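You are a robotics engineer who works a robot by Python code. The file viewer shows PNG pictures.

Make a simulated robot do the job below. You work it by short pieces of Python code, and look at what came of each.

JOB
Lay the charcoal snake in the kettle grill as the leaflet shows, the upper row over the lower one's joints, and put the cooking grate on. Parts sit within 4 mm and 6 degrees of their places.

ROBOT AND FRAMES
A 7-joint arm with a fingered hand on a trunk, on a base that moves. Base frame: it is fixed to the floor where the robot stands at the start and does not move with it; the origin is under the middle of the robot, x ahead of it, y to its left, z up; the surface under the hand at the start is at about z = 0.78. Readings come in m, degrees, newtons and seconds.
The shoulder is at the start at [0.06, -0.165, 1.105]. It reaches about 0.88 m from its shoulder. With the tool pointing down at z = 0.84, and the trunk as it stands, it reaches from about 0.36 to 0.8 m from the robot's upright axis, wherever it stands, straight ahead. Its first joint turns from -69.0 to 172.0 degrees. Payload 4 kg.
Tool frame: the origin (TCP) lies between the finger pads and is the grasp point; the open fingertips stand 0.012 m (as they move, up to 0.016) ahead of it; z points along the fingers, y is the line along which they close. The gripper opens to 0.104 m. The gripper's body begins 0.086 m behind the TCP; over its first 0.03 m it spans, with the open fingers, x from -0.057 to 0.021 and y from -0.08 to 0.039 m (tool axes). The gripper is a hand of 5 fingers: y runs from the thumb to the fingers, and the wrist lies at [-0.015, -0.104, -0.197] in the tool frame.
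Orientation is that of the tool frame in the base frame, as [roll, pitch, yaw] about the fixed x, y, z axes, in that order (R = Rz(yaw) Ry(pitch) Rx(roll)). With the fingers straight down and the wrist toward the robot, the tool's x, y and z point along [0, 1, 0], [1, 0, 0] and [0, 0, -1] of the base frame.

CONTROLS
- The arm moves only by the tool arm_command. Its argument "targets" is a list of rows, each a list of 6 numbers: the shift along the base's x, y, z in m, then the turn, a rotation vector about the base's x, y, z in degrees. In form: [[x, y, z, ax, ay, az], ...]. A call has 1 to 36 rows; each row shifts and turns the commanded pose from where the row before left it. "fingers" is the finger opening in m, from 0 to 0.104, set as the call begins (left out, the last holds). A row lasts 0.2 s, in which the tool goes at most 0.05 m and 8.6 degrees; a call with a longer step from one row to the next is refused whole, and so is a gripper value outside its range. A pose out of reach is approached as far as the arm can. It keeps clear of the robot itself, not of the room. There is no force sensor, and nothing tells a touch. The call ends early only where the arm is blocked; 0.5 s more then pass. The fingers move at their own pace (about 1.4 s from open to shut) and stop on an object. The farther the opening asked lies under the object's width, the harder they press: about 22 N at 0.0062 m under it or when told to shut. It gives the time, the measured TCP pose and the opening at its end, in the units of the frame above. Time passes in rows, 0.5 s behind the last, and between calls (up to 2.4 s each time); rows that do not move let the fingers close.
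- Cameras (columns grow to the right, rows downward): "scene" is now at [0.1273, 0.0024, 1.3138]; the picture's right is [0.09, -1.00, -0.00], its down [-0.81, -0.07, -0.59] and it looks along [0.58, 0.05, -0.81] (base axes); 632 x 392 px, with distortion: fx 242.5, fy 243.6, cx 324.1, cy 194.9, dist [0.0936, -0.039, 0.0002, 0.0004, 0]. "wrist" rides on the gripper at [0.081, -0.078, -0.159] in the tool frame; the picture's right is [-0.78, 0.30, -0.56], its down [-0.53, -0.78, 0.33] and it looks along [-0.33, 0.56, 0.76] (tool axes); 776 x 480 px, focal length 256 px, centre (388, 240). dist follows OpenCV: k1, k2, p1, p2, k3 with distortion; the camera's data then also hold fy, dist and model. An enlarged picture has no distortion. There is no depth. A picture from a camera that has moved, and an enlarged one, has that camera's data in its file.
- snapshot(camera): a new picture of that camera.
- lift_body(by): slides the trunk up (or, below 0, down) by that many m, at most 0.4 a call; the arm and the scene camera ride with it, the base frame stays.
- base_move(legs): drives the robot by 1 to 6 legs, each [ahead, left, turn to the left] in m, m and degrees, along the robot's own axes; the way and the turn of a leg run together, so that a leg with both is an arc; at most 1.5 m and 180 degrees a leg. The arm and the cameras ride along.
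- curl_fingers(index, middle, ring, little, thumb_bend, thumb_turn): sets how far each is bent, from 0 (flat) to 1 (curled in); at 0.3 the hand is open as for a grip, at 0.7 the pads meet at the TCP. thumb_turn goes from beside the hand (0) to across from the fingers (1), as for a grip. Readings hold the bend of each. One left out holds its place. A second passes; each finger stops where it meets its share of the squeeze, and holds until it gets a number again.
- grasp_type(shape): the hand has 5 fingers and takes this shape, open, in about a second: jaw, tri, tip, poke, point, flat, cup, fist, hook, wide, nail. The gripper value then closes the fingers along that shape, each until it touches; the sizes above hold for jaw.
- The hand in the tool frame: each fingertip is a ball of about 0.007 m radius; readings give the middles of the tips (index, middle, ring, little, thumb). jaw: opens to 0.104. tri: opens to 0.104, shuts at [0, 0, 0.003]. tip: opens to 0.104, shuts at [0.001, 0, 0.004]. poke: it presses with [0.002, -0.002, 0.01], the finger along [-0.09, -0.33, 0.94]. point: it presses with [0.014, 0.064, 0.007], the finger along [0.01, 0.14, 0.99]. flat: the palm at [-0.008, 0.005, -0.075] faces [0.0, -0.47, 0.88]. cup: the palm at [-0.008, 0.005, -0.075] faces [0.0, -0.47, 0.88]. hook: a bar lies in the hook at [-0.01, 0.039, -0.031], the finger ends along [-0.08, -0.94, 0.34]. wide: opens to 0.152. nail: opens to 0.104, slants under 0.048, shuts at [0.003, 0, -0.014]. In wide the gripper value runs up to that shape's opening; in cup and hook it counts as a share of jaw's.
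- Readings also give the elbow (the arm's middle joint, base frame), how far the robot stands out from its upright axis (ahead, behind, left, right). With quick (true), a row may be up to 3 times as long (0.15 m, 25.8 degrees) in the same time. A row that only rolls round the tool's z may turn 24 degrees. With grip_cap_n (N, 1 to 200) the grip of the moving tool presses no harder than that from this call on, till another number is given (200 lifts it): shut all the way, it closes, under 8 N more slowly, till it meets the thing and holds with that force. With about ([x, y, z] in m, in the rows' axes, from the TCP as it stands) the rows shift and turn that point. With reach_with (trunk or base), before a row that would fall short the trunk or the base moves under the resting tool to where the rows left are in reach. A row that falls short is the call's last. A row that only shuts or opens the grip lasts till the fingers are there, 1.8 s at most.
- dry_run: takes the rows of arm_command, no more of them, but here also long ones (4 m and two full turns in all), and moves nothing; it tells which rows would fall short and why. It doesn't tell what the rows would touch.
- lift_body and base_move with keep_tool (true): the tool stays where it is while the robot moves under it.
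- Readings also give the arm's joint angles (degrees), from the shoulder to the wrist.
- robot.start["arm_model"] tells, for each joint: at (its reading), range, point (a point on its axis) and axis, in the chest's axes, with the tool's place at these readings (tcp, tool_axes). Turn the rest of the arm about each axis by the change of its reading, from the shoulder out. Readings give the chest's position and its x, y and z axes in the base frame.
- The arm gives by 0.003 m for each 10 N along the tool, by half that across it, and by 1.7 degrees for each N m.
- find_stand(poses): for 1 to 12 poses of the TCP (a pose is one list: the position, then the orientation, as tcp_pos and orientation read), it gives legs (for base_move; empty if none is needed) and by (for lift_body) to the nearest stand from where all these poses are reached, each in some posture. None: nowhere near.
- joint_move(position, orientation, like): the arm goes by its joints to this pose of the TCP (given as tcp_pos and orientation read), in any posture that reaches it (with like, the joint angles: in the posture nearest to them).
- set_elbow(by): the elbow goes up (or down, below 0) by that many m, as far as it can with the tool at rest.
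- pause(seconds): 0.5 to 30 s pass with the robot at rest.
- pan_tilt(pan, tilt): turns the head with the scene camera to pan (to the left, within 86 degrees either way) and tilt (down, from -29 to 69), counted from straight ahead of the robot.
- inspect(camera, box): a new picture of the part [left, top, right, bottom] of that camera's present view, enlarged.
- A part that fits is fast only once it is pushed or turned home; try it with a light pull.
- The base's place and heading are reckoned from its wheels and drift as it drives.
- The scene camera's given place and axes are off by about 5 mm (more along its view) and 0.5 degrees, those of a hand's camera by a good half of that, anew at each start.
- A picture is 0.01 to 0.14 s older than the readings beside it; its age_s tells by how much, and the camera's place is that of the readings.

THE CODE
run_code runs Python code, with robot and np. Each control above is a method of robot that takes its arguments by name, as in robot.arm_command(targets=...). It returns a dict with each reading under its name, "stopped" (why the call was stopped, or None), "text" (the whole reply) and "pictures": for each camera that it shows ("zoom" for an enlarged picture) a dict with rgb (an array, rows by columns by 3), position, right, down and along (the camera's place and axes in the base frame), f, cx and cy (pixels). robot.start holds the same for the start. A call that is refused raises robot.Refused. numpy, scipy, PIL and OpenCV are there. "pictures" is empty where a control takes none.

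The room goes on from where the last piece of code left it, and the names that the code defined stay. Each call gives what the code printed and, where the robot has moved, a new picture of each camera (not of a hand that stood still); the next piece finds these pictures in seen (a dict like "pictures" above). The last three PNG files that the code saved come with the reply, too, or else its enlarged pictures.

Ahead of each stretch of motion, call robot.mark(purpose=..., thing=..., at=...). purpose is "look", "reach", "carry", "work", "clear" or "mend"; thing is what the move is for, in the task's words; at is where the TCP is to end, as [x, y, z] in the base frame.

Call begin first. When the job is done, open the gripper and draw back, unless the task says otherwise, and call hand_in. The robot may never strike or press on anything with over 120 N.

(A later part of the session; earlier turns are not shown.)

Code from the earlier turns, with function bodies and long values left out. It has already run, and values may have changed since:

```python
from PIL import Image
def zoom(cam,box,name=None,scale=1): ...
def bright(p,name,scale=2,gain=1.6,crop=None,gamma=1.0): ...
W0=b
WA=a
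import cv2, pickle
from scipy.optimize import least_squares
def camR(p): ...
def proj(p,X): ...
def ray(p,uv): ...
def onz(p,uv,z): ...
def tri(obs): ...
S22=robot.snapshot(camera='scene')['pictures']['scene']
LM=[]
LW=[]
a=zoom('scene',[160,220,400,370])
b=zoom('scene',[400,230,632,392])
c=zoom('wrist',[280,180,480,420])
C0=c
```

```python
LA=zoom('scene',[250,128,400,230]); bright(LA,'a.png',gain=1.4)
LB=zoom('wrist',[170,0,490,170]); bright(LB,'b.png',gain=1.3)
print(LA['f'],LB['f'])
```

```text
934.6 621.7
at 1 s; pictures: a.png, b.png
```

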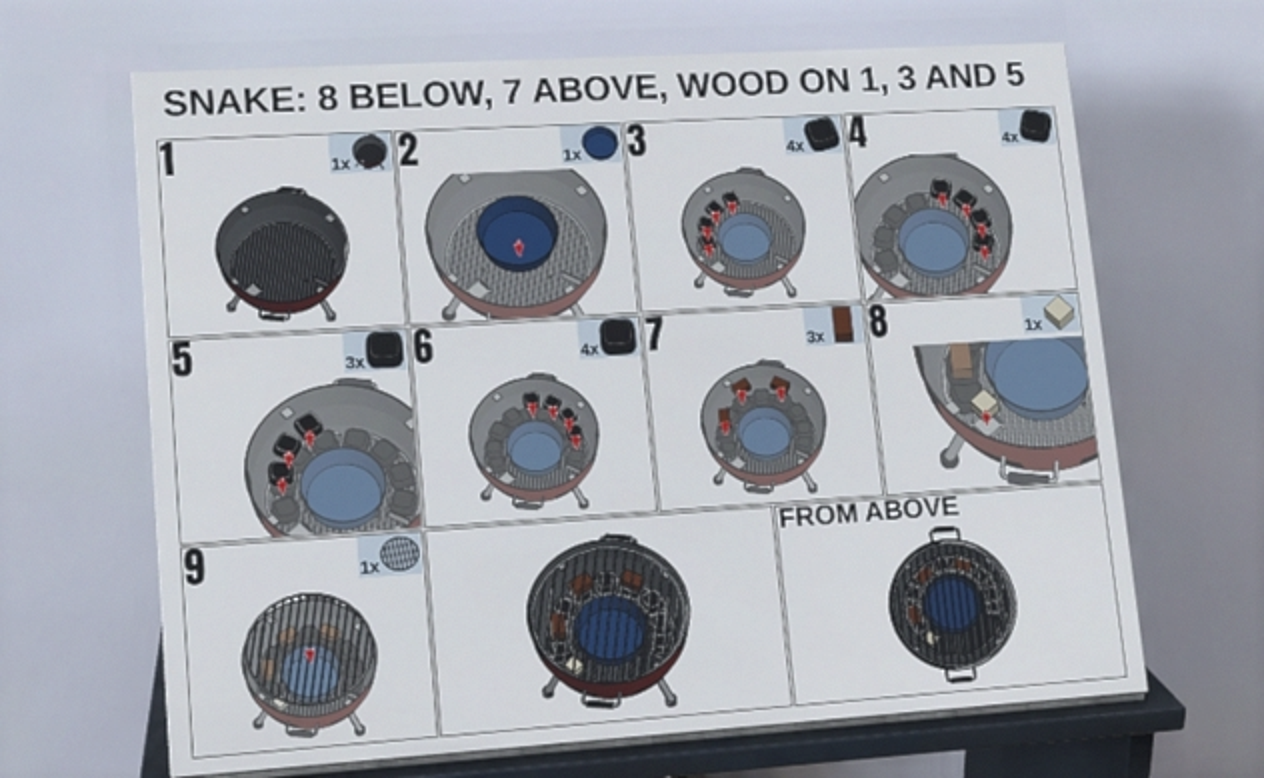

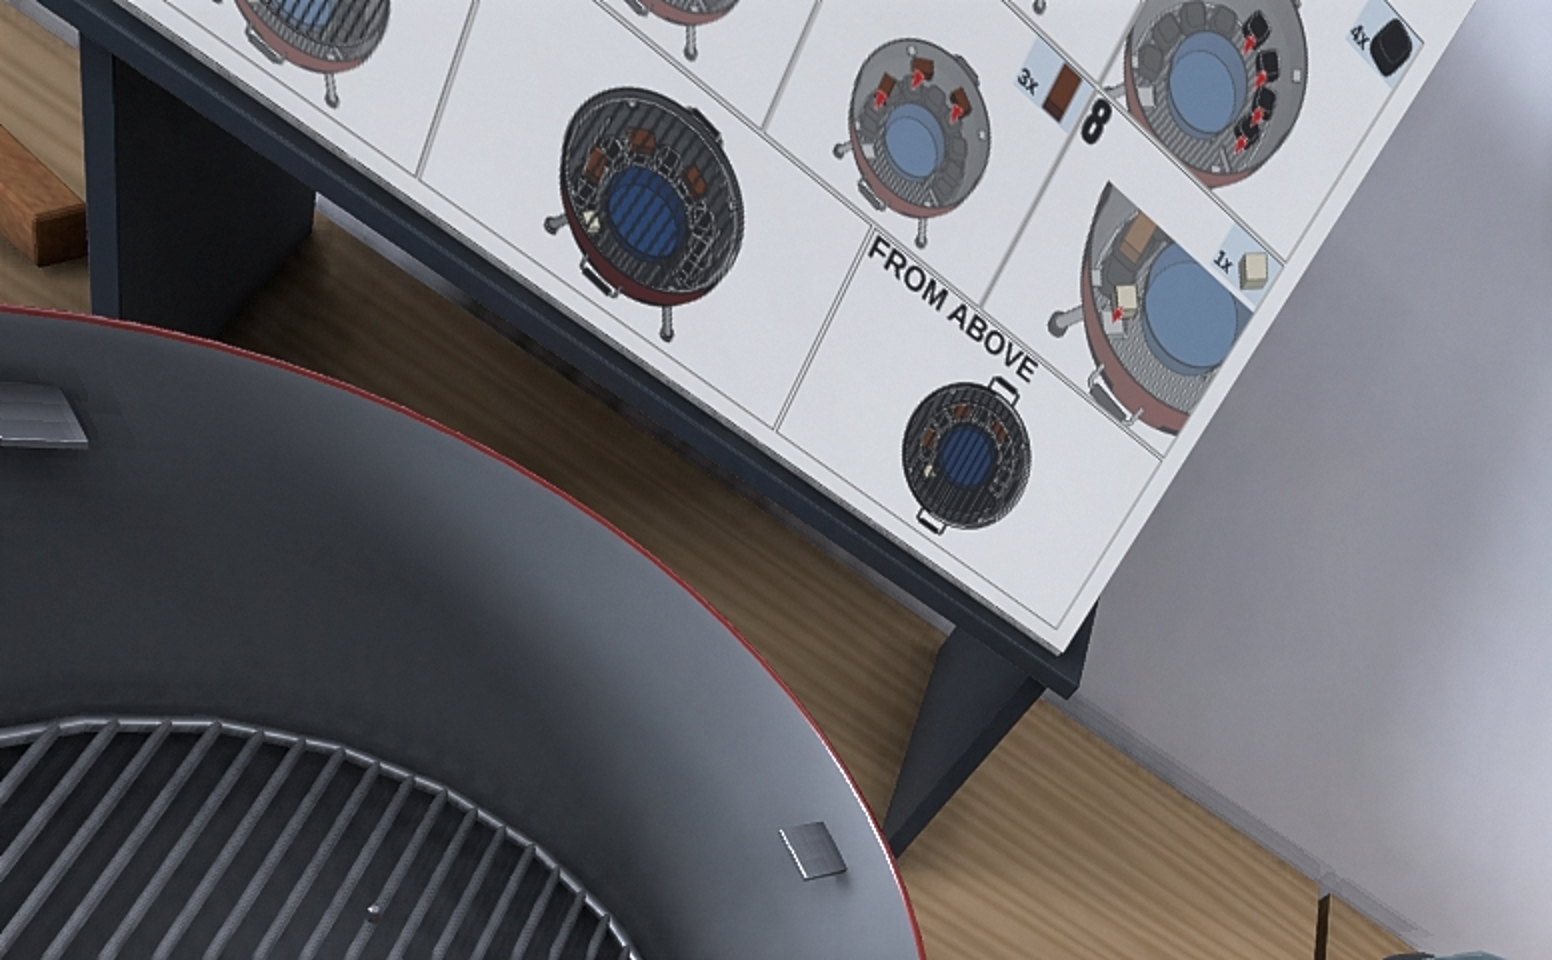

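```python
def h2(uv,s=2): return (np.array(uv,float)+0.5)/s-0.5
prs=[((1126,676),(1057,628)),((793,704),(778,430)),((777,507),(873,230)),((1101,485),(1161,458)),((439,735),(419,177)),((1055,107),(1423,42))]
P=[]
for a,b in prs:
    X,e=tri([(LA,h2(a)),(LB,h2(b))]); P.append(X); print(X,e)
P=np.array(P)
# rectangle from scene rays only: corners TL,TR,BR,BL
cs=[(157,140),(1055,107),(1126,676),(193,757)]
d=ray(LA,[h2(c) for c in cs]); o=LA['position']
def nrm(v): return v/np.linalg.norm(v)
ex=nrm(np.cross(np.cross(d[0],d[1]),np.cross(d[3],d[2]))); ey=nrm(np.cross(np.cross(d[0],d[3]),np.cross(d[1],d[2])))
print(ex,ey,ex@ey)
n=nrm(np.cross(ex,ey)); u,s,vt=np.linalg.svd(P-P.mean(0)); print(n,vt[2])
C4=np.array([o+di*((P.mean(0)-o)@n)/(di@n) for di in d]); print(C4, np.linalg.norm(C4[1]-C4[0]),np.linalg.norm(C4[3]-C4[0]))
Lo=C4[0]; Lx=nrm(C4[1]-C4[0]); Ly=C4[3]-C4[0]; Ly=nrm(Ly-Lx*(Ly@Lx))
def warp(p,O,ex,ey,w,h,res,interp=cv2.INTER_CUBIC):
    xs=np.arange(int(w/res))*res; ys=np.arange(int(h/res))*res
    X=O+xs[None,:,None]*ex+ys[:,None,None]*ey
    uv=proj(p,X.reshape(-1,3)).reshape(len(ys),len(xs),2).astype(np.float32)
    return cv2.remap(p['rgb'],uv[...,0],uv[...,1],interp)
im=warp(LA,Lo,Lx,Ly,0.36,0.27,0.00025); Image.fromarray(im).save('a.png')
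```

```text
[ 0.8935 -0.2235  0.9826] [2.6 2.6]
[ 0.8716 -0.0739  0.9805] [2.4 2.4]
[ 0.9039 -0.0674  1.0601] [2.4 2.4]
[ 0.9342 -0.215   1.0586] [3.1 3.1]
[0.8445 0.0776 0.9809] [2.6 2.6]
[ 1.0132 -0.1993  1.2134] [2.2 2.2]
[-0.1698  0.9855 -0.002 ] [-0.4938 -0.0869 -0.8652] -9.211608080319803e-05
[-0.8528 -0.146   0.5013] [ 0.876   0.1472 -0.4593]
[[ 0.9521  0.1982  1.2091]
 [ 1.021  -0.2018  1.2099]
 [ 0.8908 -0.2247  0.9817]
 [ 0.8218  0.1753  0.9809]] 0.4059017660372712 0.26375223256664415
at 1 s; pictures: a.png
```

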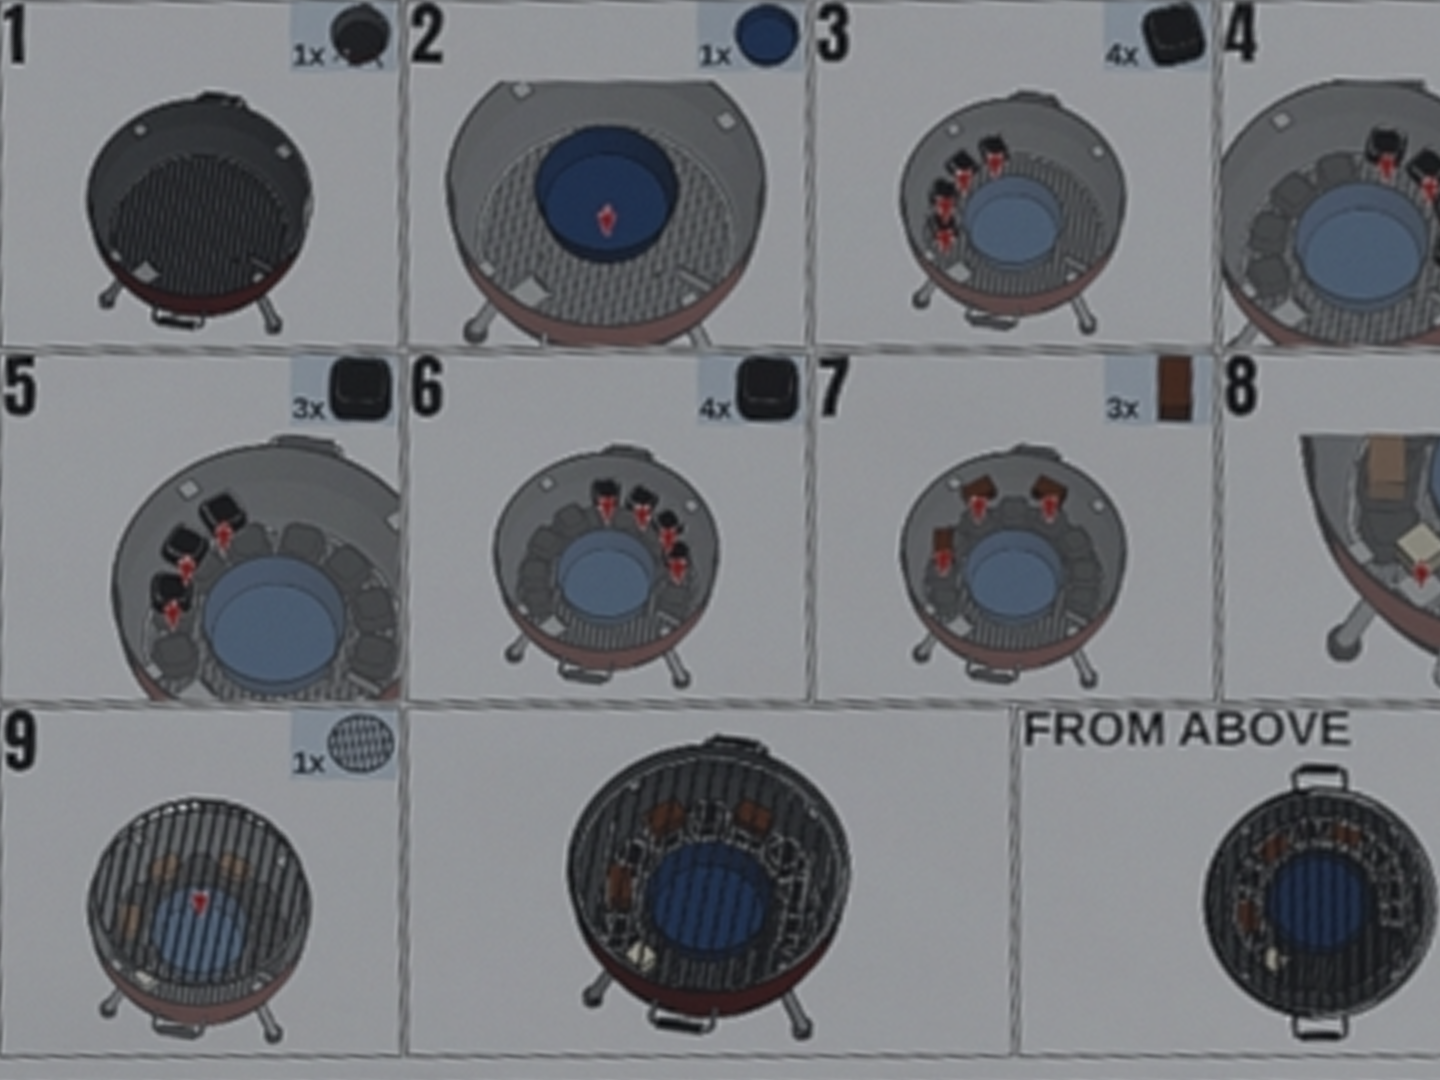

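```python
def toL(p,uv):
    d=ray(p,uv); o=np.array(p['position']); X=o+d*(((Lo-o)@n)/(d@n))[:,None]
    return np.c_[(X-Lo)@Lx,(X-Lo)@Ly]
Ls=toL(LA,[h2(a) for a,b in prs]); 
dw=ray(LB,[h2(b) for a,b in prs]); cw=dw@camR(LB).T; nw=cw[:,:2]/cw[:,2:]
H,_=cv2.findHomography(Ls,nw,0)
print(Ls, (cv2.perspectiveTransform(Ls[None],H)[0]-nw)*621*2)
def warpW(p,x0,y0,w,h,res):
    xs=x0+np.arange(int(w/res))*res; ys=y0+np.arange(int(h/res))*res
    G=np.stack(np.meshgrid(xs,ys),-1).reshape(1,-1,2); q=cv2.perspectiveTransform(G,H)[0].reshape(len(ys),len(xs),2)
    return cv2.remap(p['rgb'],(q[...,0]*p['f']+p['cx']).astype(np.float32),(q[...,1]*p['f']+p['cy']).astype(np.float32),cv2.INTER_CUBIC)
def gam(a,gain=1.5,g=0.8): return (np.clip((a/255.)**g*gain,0,1)*255).astype(np.uint8)
TOPV=warpW(WA,0.29,0.186,0.08,0.08,0.00007)
Image.fromarray(gam(TOPV,1.4)).save('a.png')
p4=zoom('scene',[345,143,385,168]); p5=zoom('scene',[272,169,312,194])
P4=warp(p4,Lo+Lx*0.303+Ly*0.01,Lx,Ly,0.08,0.08,0.00007); Image.fromarray(gam(P4,1.6)).save('b.png')
P5=warp(p5,Lo+Lx*0.022+Ly*0.1,Lx,Ly,0.08,0.08,0.00007); Image.fromarray(gam(P5,1.6)).save('c.png')
```

```text
[[ 0.4059  0.2638]
 [ 0.2537  0.2634]
 [ 0.2554  0.1773]
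 [ 0.4054  0.1776]
 [ 0.101   0.2635]
 [ 0.4059 -0.    ]] [[ 1.0543 -0.8983]
 [-1.7819 -1.8121]
 [ 2.2028  0.4563]
 [-0.7441  2.5319]
 [-0.2421  0.5826]
 [-0.4889 -0.8604]]
at 1 s; pictures: a.png, b.png, c.png
```

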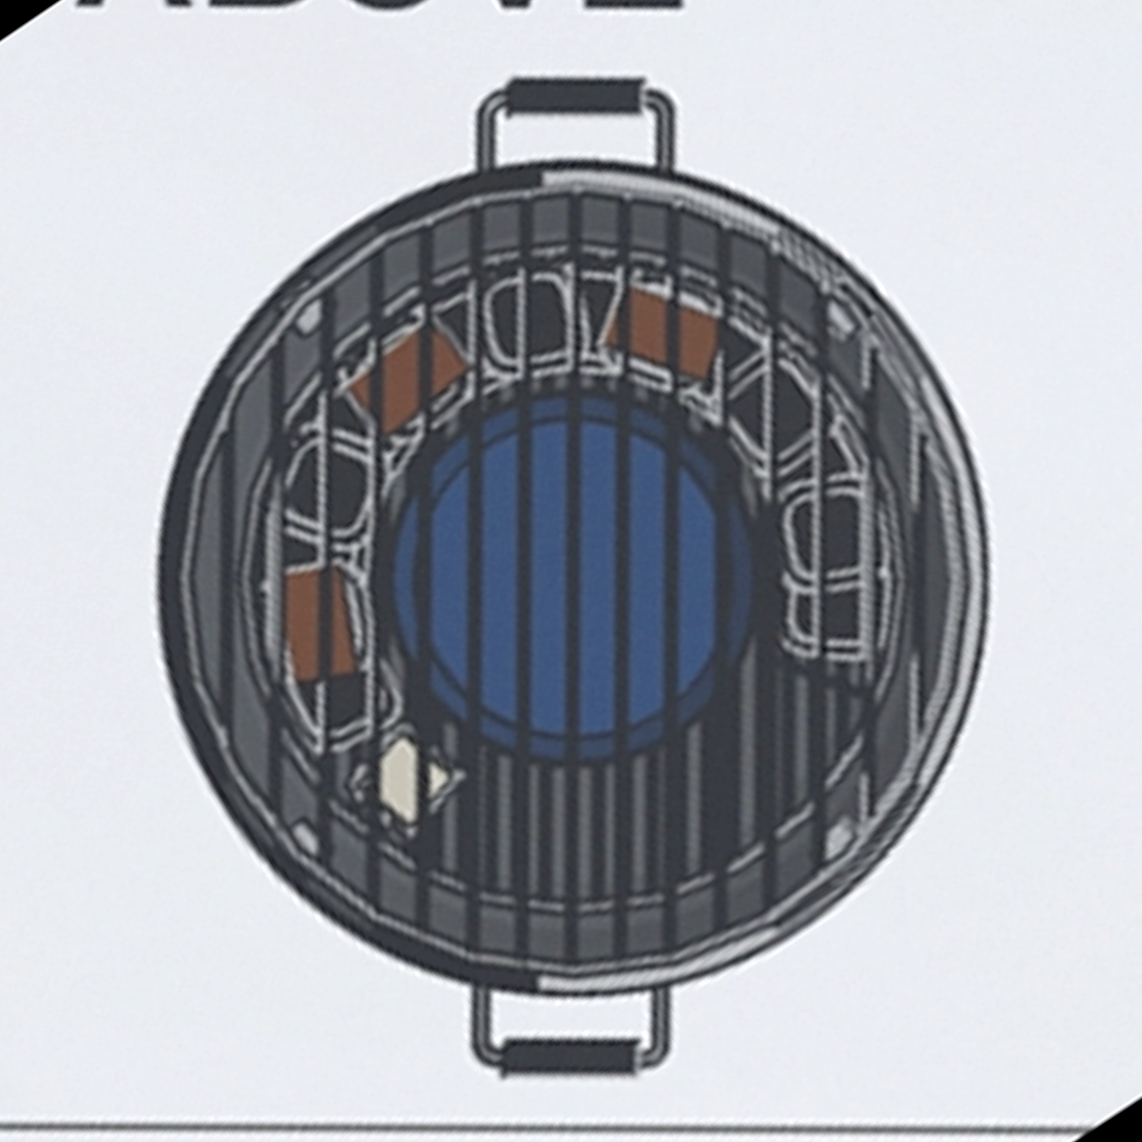

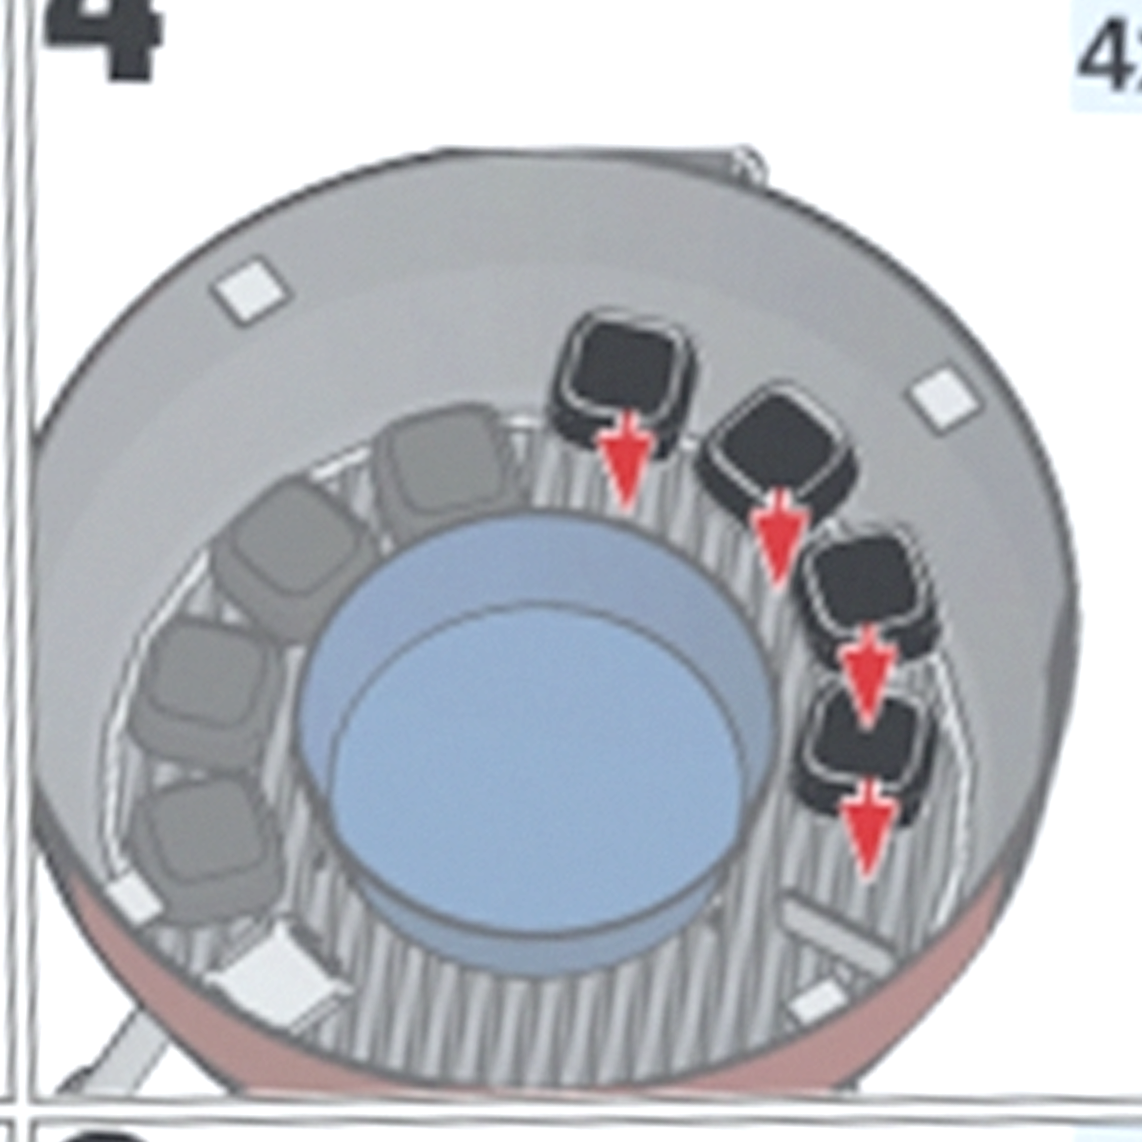

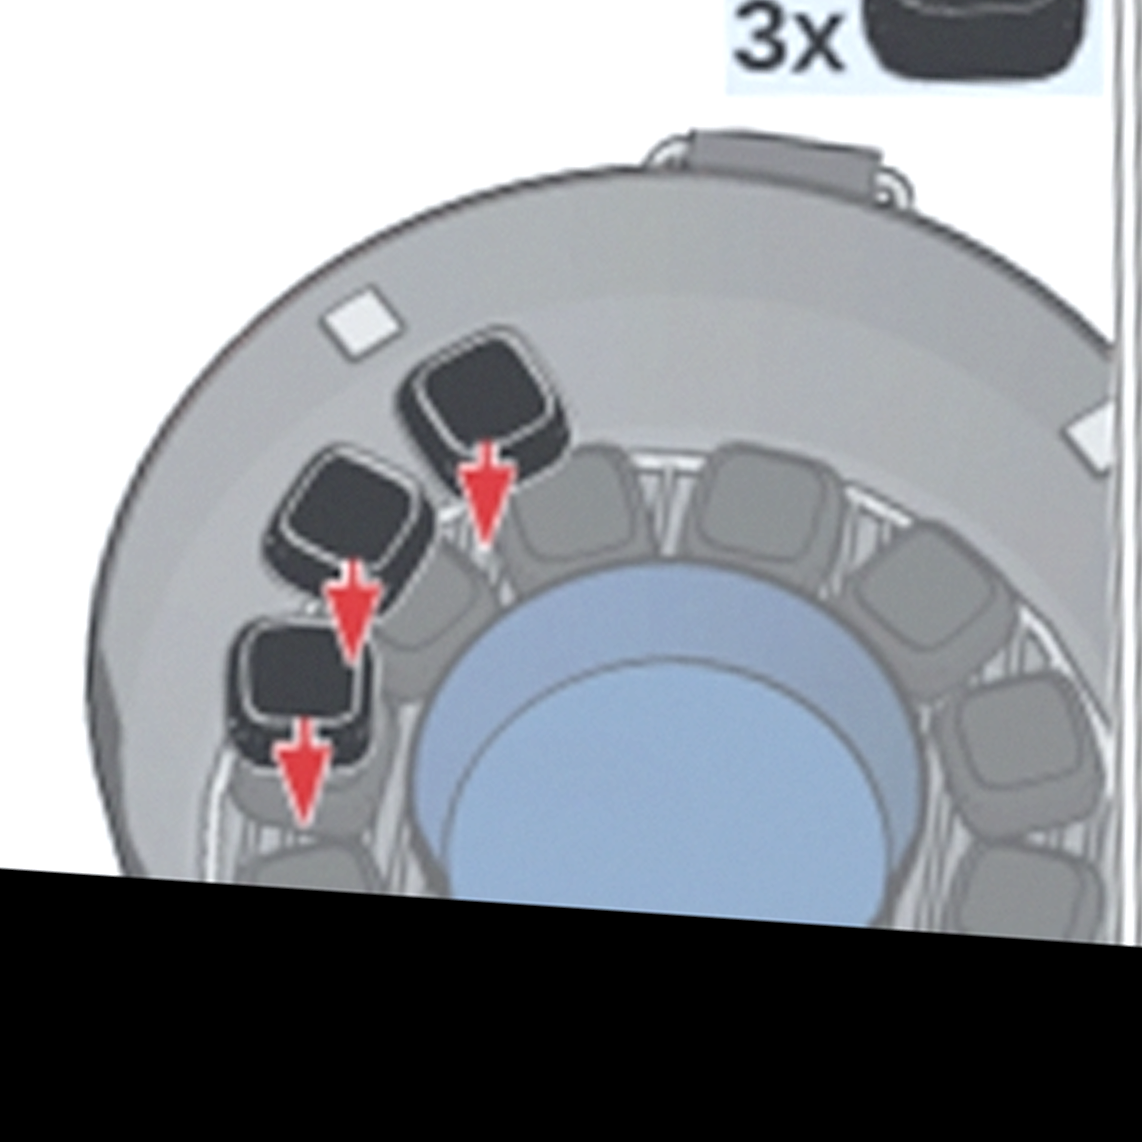

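```python
def panel(x0,y0,w=0.08,h=0.08,res=0.00007):
    Cn=np.array([Lo+Lx*x+Ly*y for x in (x0,x0+w) for y in (y0,y0+h)]); uv=proj(S22,Cn)
    bx=[uv[:,0].min()-1,uv[:,1].min()-1,uv[:,0].max()+1,uv[:,1].max()+1]
    p=zoom('scene',[float(b) for b in bx])
    return warp(p,Lo+Lx*x0+Ly*y0,Lx,Ly,w,h,res)
PN={}
for k,(x,y) in {1:(0.01,0.01),2:(0.111,0.01),3:(0.213,0.01),4:(0.303,0.01),5:(0.022,0.1),6:(0.111,0.098),7:(0.213,0.098),8:(0.322,0.098),9:(0.01,0.186),10:(0.137,0.181),11:(0.29,0.186)}.items():
    PN[k]=panel(x,y)
Image.fromarray(gam(PN[5],1.6)).save('a.png');Image.fromarray(gam(PN[7],1.6)).save('b.png');Image.fromarray(gam(PN[8],1.6)).save('c.png')
```

```text
at 1 s; pictures: a.png, b.png, c.png
```

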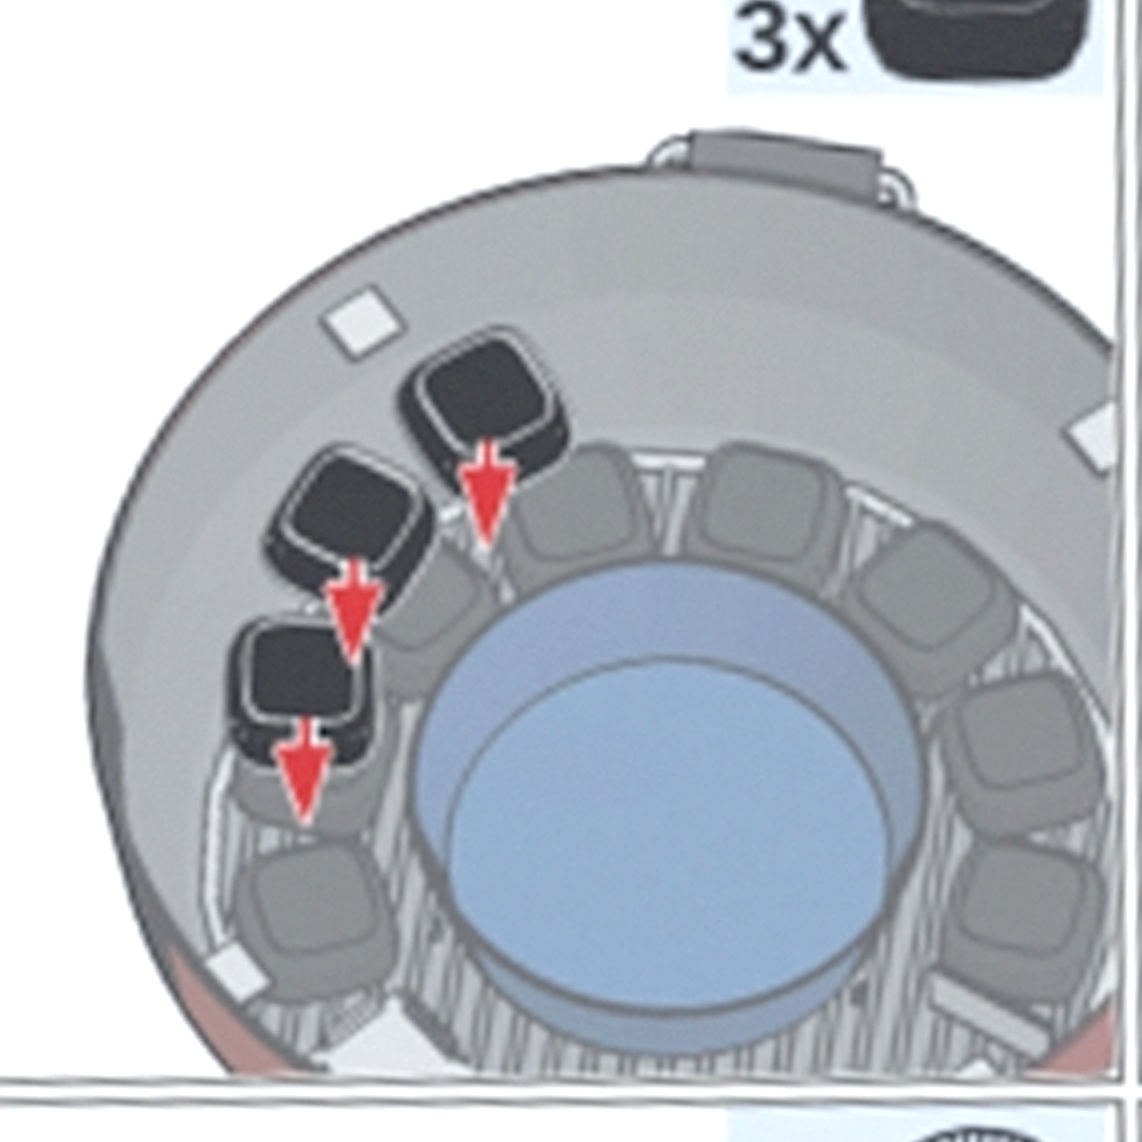

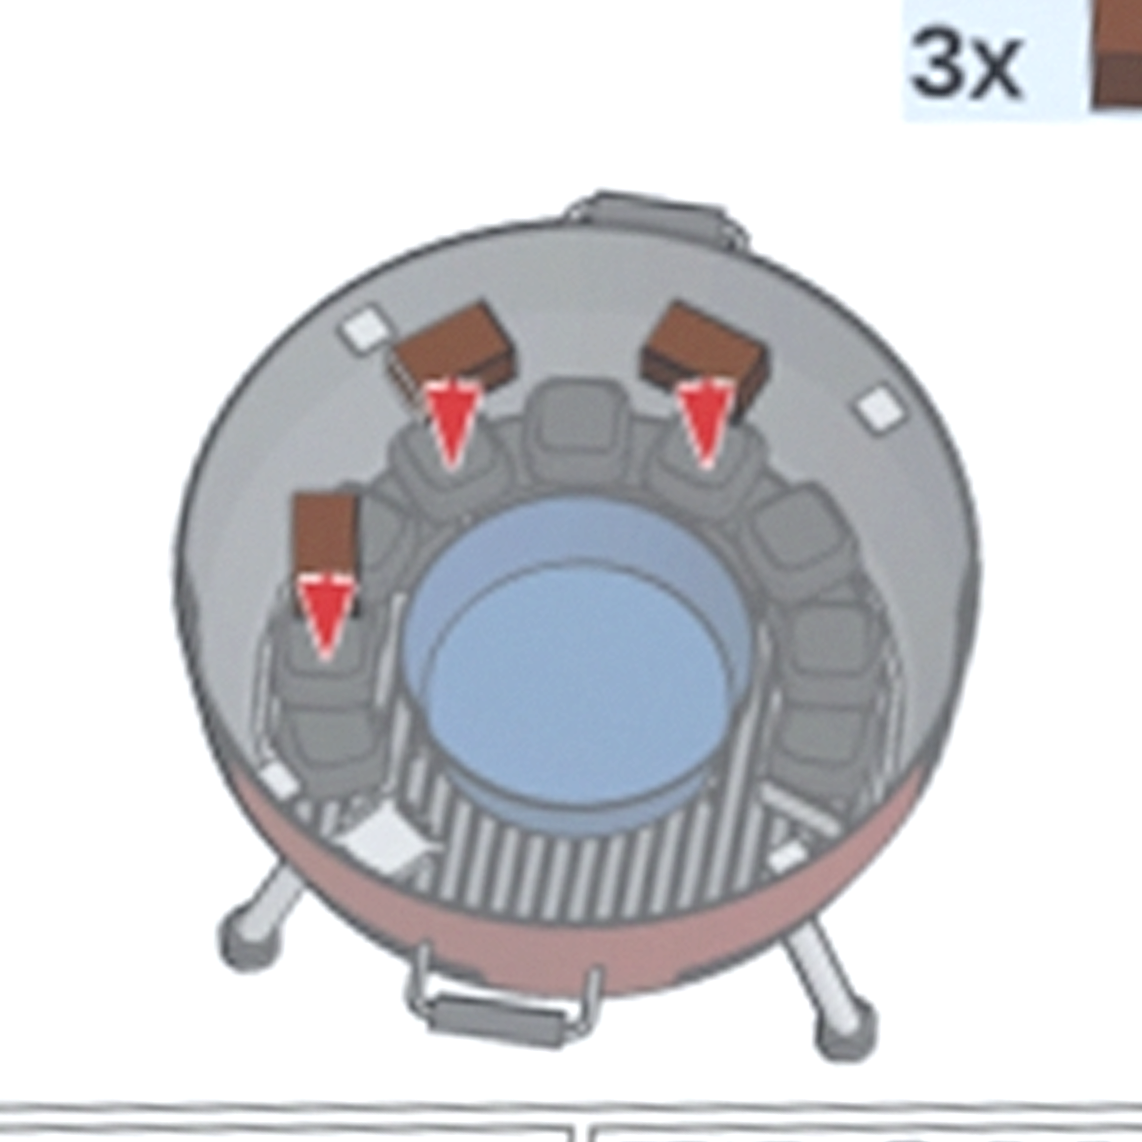

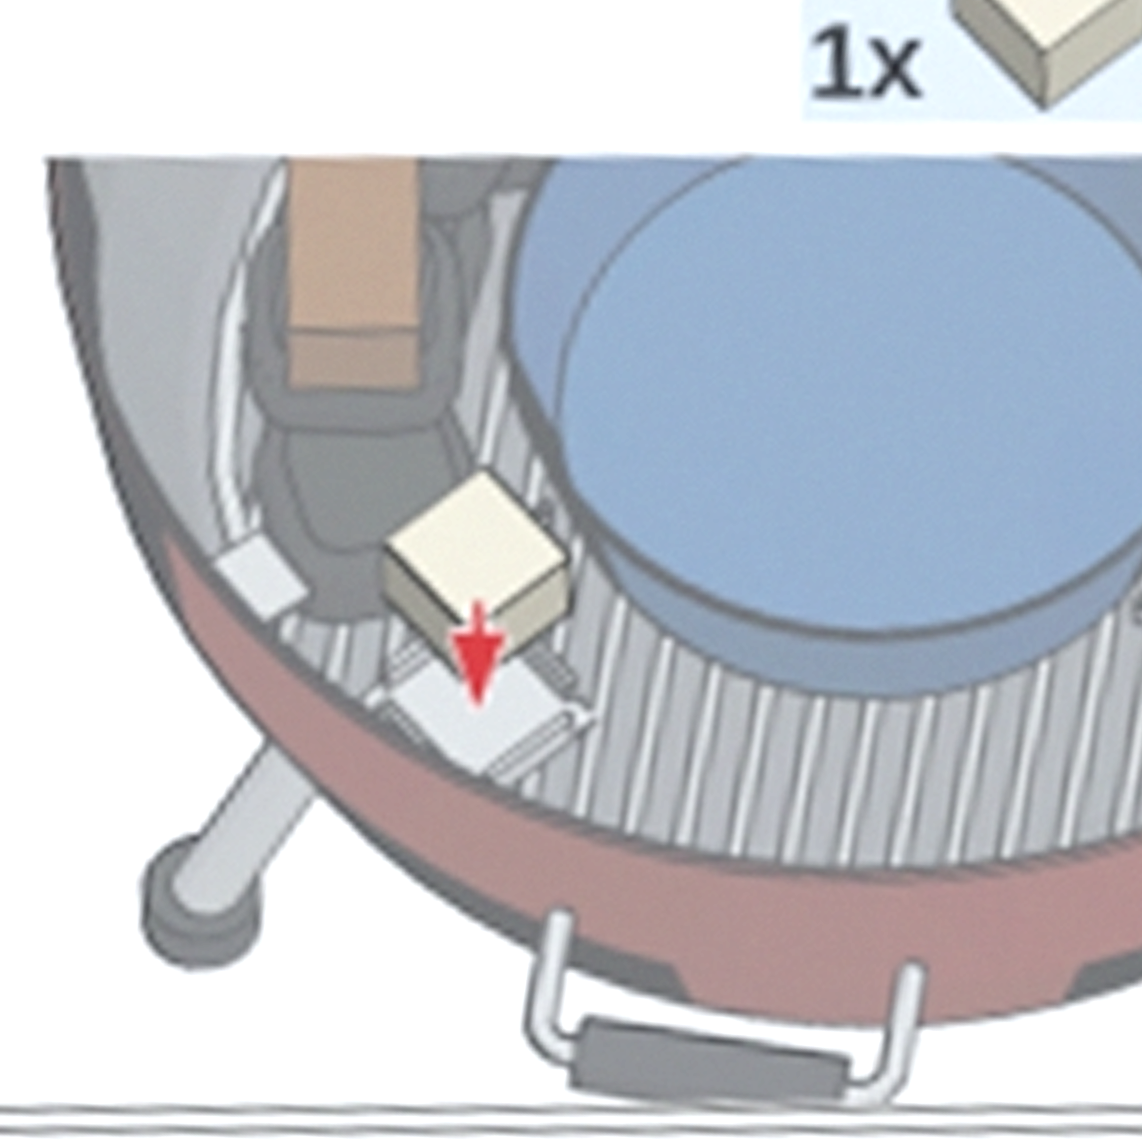

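```python
K22=zoom('scene',[262,228,492,392])
pickle.dump(dict(PN=PN,TOPV=TOPV),open('leaf.pkl','wb'))
robot.mark(purpose='look',thing='kettle grill and parts',at=[0.4269,-0.2403,1.2031])
r=robot.pan_tilt(pan=-3,tilt=52)
S1=robot.snapshot(camera='scene')['pictures']['scene']
print({k:v for k,v in S1.items() if k!='rgb'})
K1=zoom('scene',[245,60,495,260]); bright(K1,'a.png',gain=1.4,gamma=0.8)
T1=zoom('scene',[420,110,620,280]); bright(T1,'b.png',gain=1.4,gamma=0.8)
G1=zoom('scene',[90,90,300,320]); bright(G1,'c.png',gain=1.3,gamma=0.9)
```

```text
{'position': array([ 0.1297, -0.0083,  1.3166]), 'right': array([-0.0523, -0.9986, -0.0031]), 'down': array([-0.7874,  0.0432, -0.615 ]), 'along': array([ 0.6143, -0.0297, -0.7885]), 'f': 242.5, 'cx': 324.1, 'cy': 194.9, 'fy': 243.6, 'dist': array([ 0.0936, -0.039 ,  0.0002,  0.0004,  0.    ]), 'model': 'radial', 'age_s': 0.051}
at 3 s; pictures: scene, wrist, a.png, b.png, c.png
```

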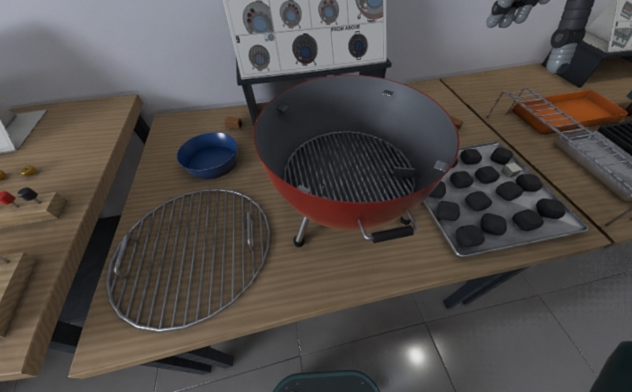

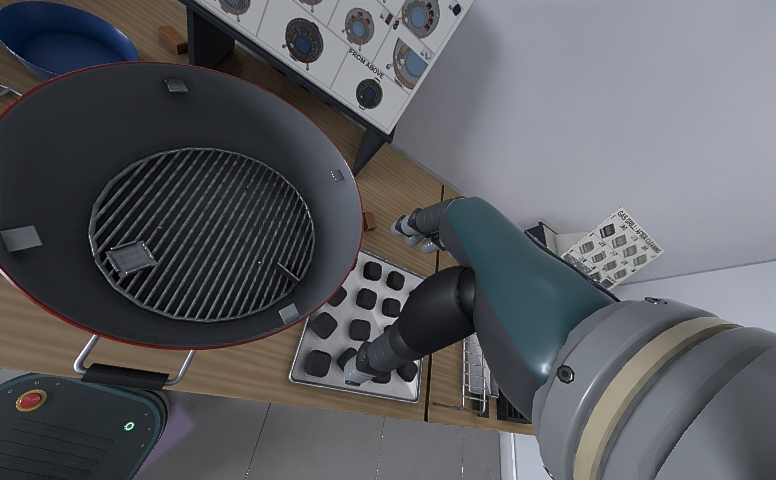

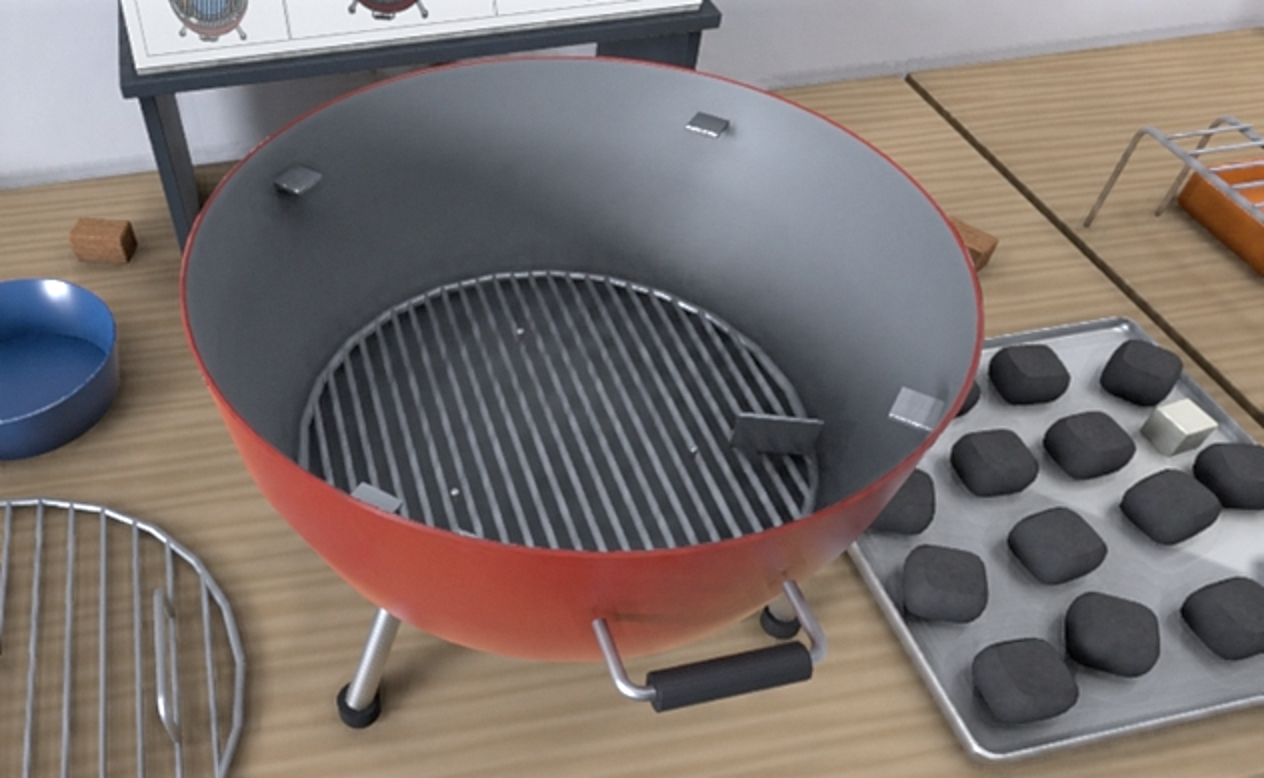

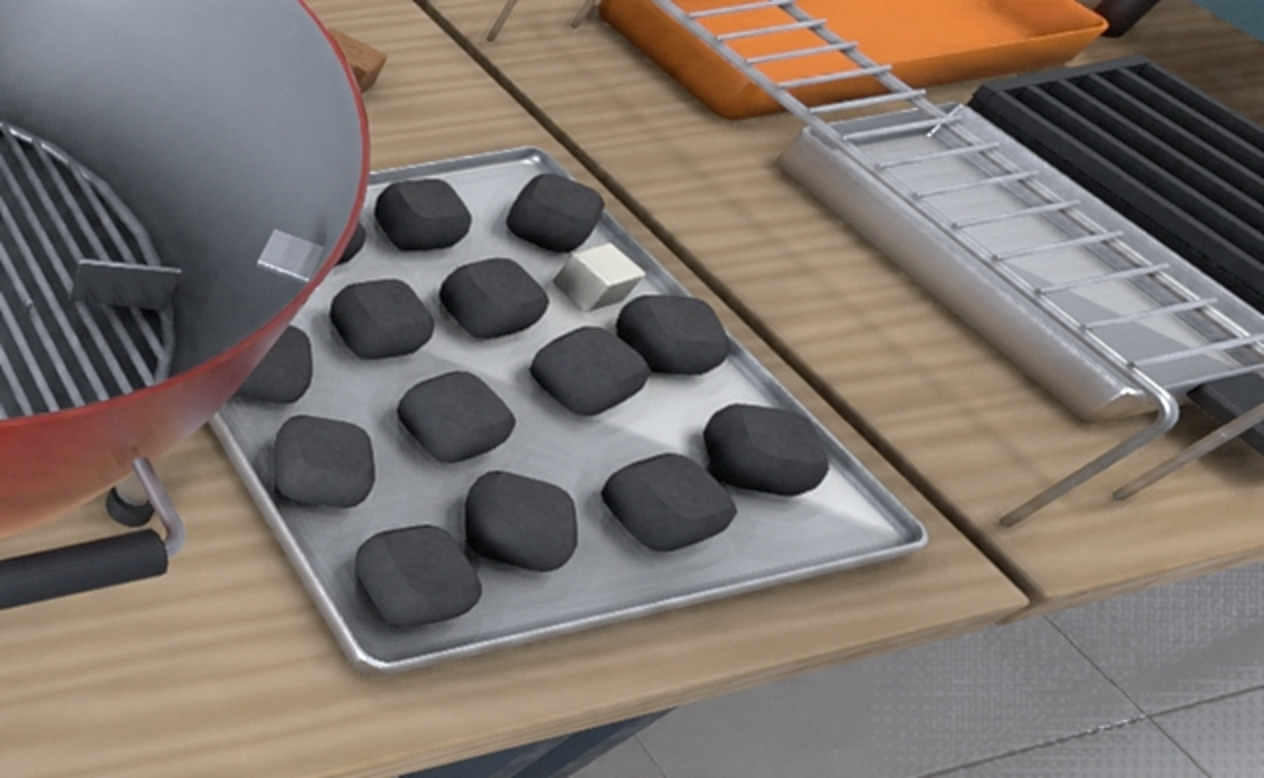

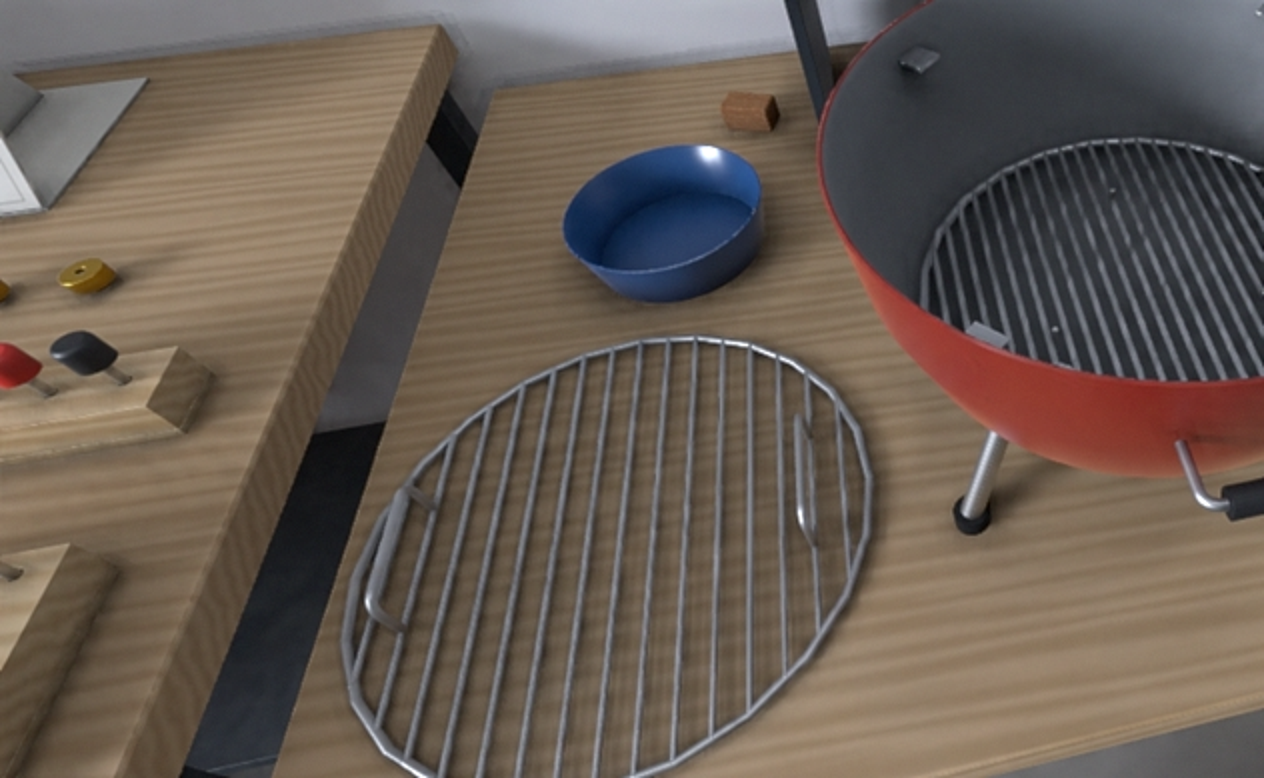

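```python
W0f=robot.snapshot(camera='wrist')['pictures']['wrist']
print(W0f['position'],W0['position'])
pp={'pinL':((574,443),(455,492)),'pinF':((990,253),(520,331)),'pinR':((1051,610),(694,450)),'stopI':((1139,613),(738,413)),'stopO':((1239,697),(822,422)),
'tabFR_a':((1392,170),(686,126)),'tabFR_b':((1418,221),(717,134)),'tabNR_a':((1212,810),(903,388)),'tabNR_b':((1143,848),(890,417))}
for k,(a,b) in pp.items(): print(k,*tri([(W0,h2(a)),(K1,h2(b))]))
# rim fit
def redmask(a):
    a=a.astype(int); return (a[...,0]>a[...,1]*1.6)&(a[...,0]>a[...,2]*1.5)&(a[...,0]>50)
rimK=[(183,290),(200,215),(260,145),(400,75),(560,57),(700,72),(850,135),(950,220),(982,310),(960,400),(900,466),(800,520),(650,552),(500,548),(380,515),(280,455),(210,380)]
rimW=[(0,107),(40,80),(100,64),(150,62),(220,70),(290,100),(340,145),(362,200),(357,255),(330,298),(280,333),(200,349),(130,343),(60,318),(0,272)]
def f(x):
    r=[]
    for p,uv in ((K1,[h2(q) for q in rimK]),(W0f,rimW)):
        X=onz(p,uv,x[2]); r+=list(np.hypot(X[:,0]-x[0],X[:,1]-x[1])-x[3])
    return np.array(r)
s=least_squares(f,[0.55,-0.05,1.0,0.18]); print(s.x,np.round(s.fun*1000,1))
# table height from tray corner / wood
print(tri([(C0,h2((418,800))),(T1,h2((365,668)))]), tri([(C0,h2((925,888))),(T1,h2((925,540)))]))
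```

```text
[ 0.3503 -0.1593  1.3636] [ 0.3503 -0.1593  1.3636]
pinL [ 0.4698 -0.0204  0.9099] [2.2 2.2]
pinF [ 0.5985 -0.0683  0.9104] [1.7 1.7]
pinR [ 0.4927 -0.1567  0.9104] [2.3 2.3]
stopI [ 0.5002 -0.1798  0.9304] [1.4 1.4]
stopO [ 0.4906 -0.2235  0.931 ] [2. 2.]
tabFR_a [ 0.6586 -0.1671  1.0107] [2. 2.]
tabFR_b [ 0.6463 -0.1833  1.0116] [1.1 1.1]
tabNR_a [ 0.4335 -0.2202  1.0119] [1.7 1.7]
tabNR_b [ 0.4175 -0.2094  1.0105] [1.7 1.7]
[ 0.5244 -0.0815  1.0282  0.1886] [-3.  -3.  -4.4 -3.2 -4.7 -1.  -1.5  3.1  2.4  1.2 -0.  -0.9 -1.   0.3  0.2 -1.9 -2.2  4.5  4.6  1.7 -1.   2.8  5.6  6.4 -1.8 -3.8 -2.2  0.5 -0.5  0.   0.9
  1.8]
(array([ 0.358 , -0.3279,  0.7735]), array([1.5, 1.5])) (array([ 0.4102, -0.647 ,  0.7824]), array([3.4, 3.4]))
at 3 s; pictures: none, as the robot has not moved
```

```python
def topview(p,z,x0,x1,y0,y1,res=0.001,grid=0.05,gain=1.4,g=0.8):
    im=warp(p,np.array([x1,y1,z]),np.array([0,-1.,0]),np.array([-1.,0,0]),y1-y0,x1-x0,res)
    im=gam(im,gain,g).copy()
    if grid:
        for x in np.arange(np.ceil(x0/grid)*grid,x1,grid):
            v=int(round((x1-x)/res)); cv2.line(im,(0,v),(12,v),(255,255,0),1); cv2.putText(im,'%.2f'%x,(14,v+4),0,0.4,(255,255,0),1)
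            for y in np.arange(np.ceil(y0/grid)*grid,y1,grid):
                u=int(round((y1-y)/res)); cv2.drawMarker(im,(u,v),(0,255,0),cv2.MARKER_CROSS,5,1)
        for y in np.arange(np.ceil(y0/grid)*grid,y1,grid):
            u=int(round((y1-y)/res)); cv2.putText(im,'%.2f'%y,(u-16,12),0,0.4,(255,255,0),1)
    return im
Image.fromarray(topview(S1,0.778,0.15,1.0,-0.75,0.55,0.001)).save('a.png')
Image.fromarray(topview(W0,0.902,0.35,0.70,-0.26,0.09,0.0003)).save('b.png')
B1=zoom('scene',[170,108,250,185]); bright(B1,'c.png',gain=1.4)
```

```text
at 3 s; pictures: a.png, b.png, c.png
```

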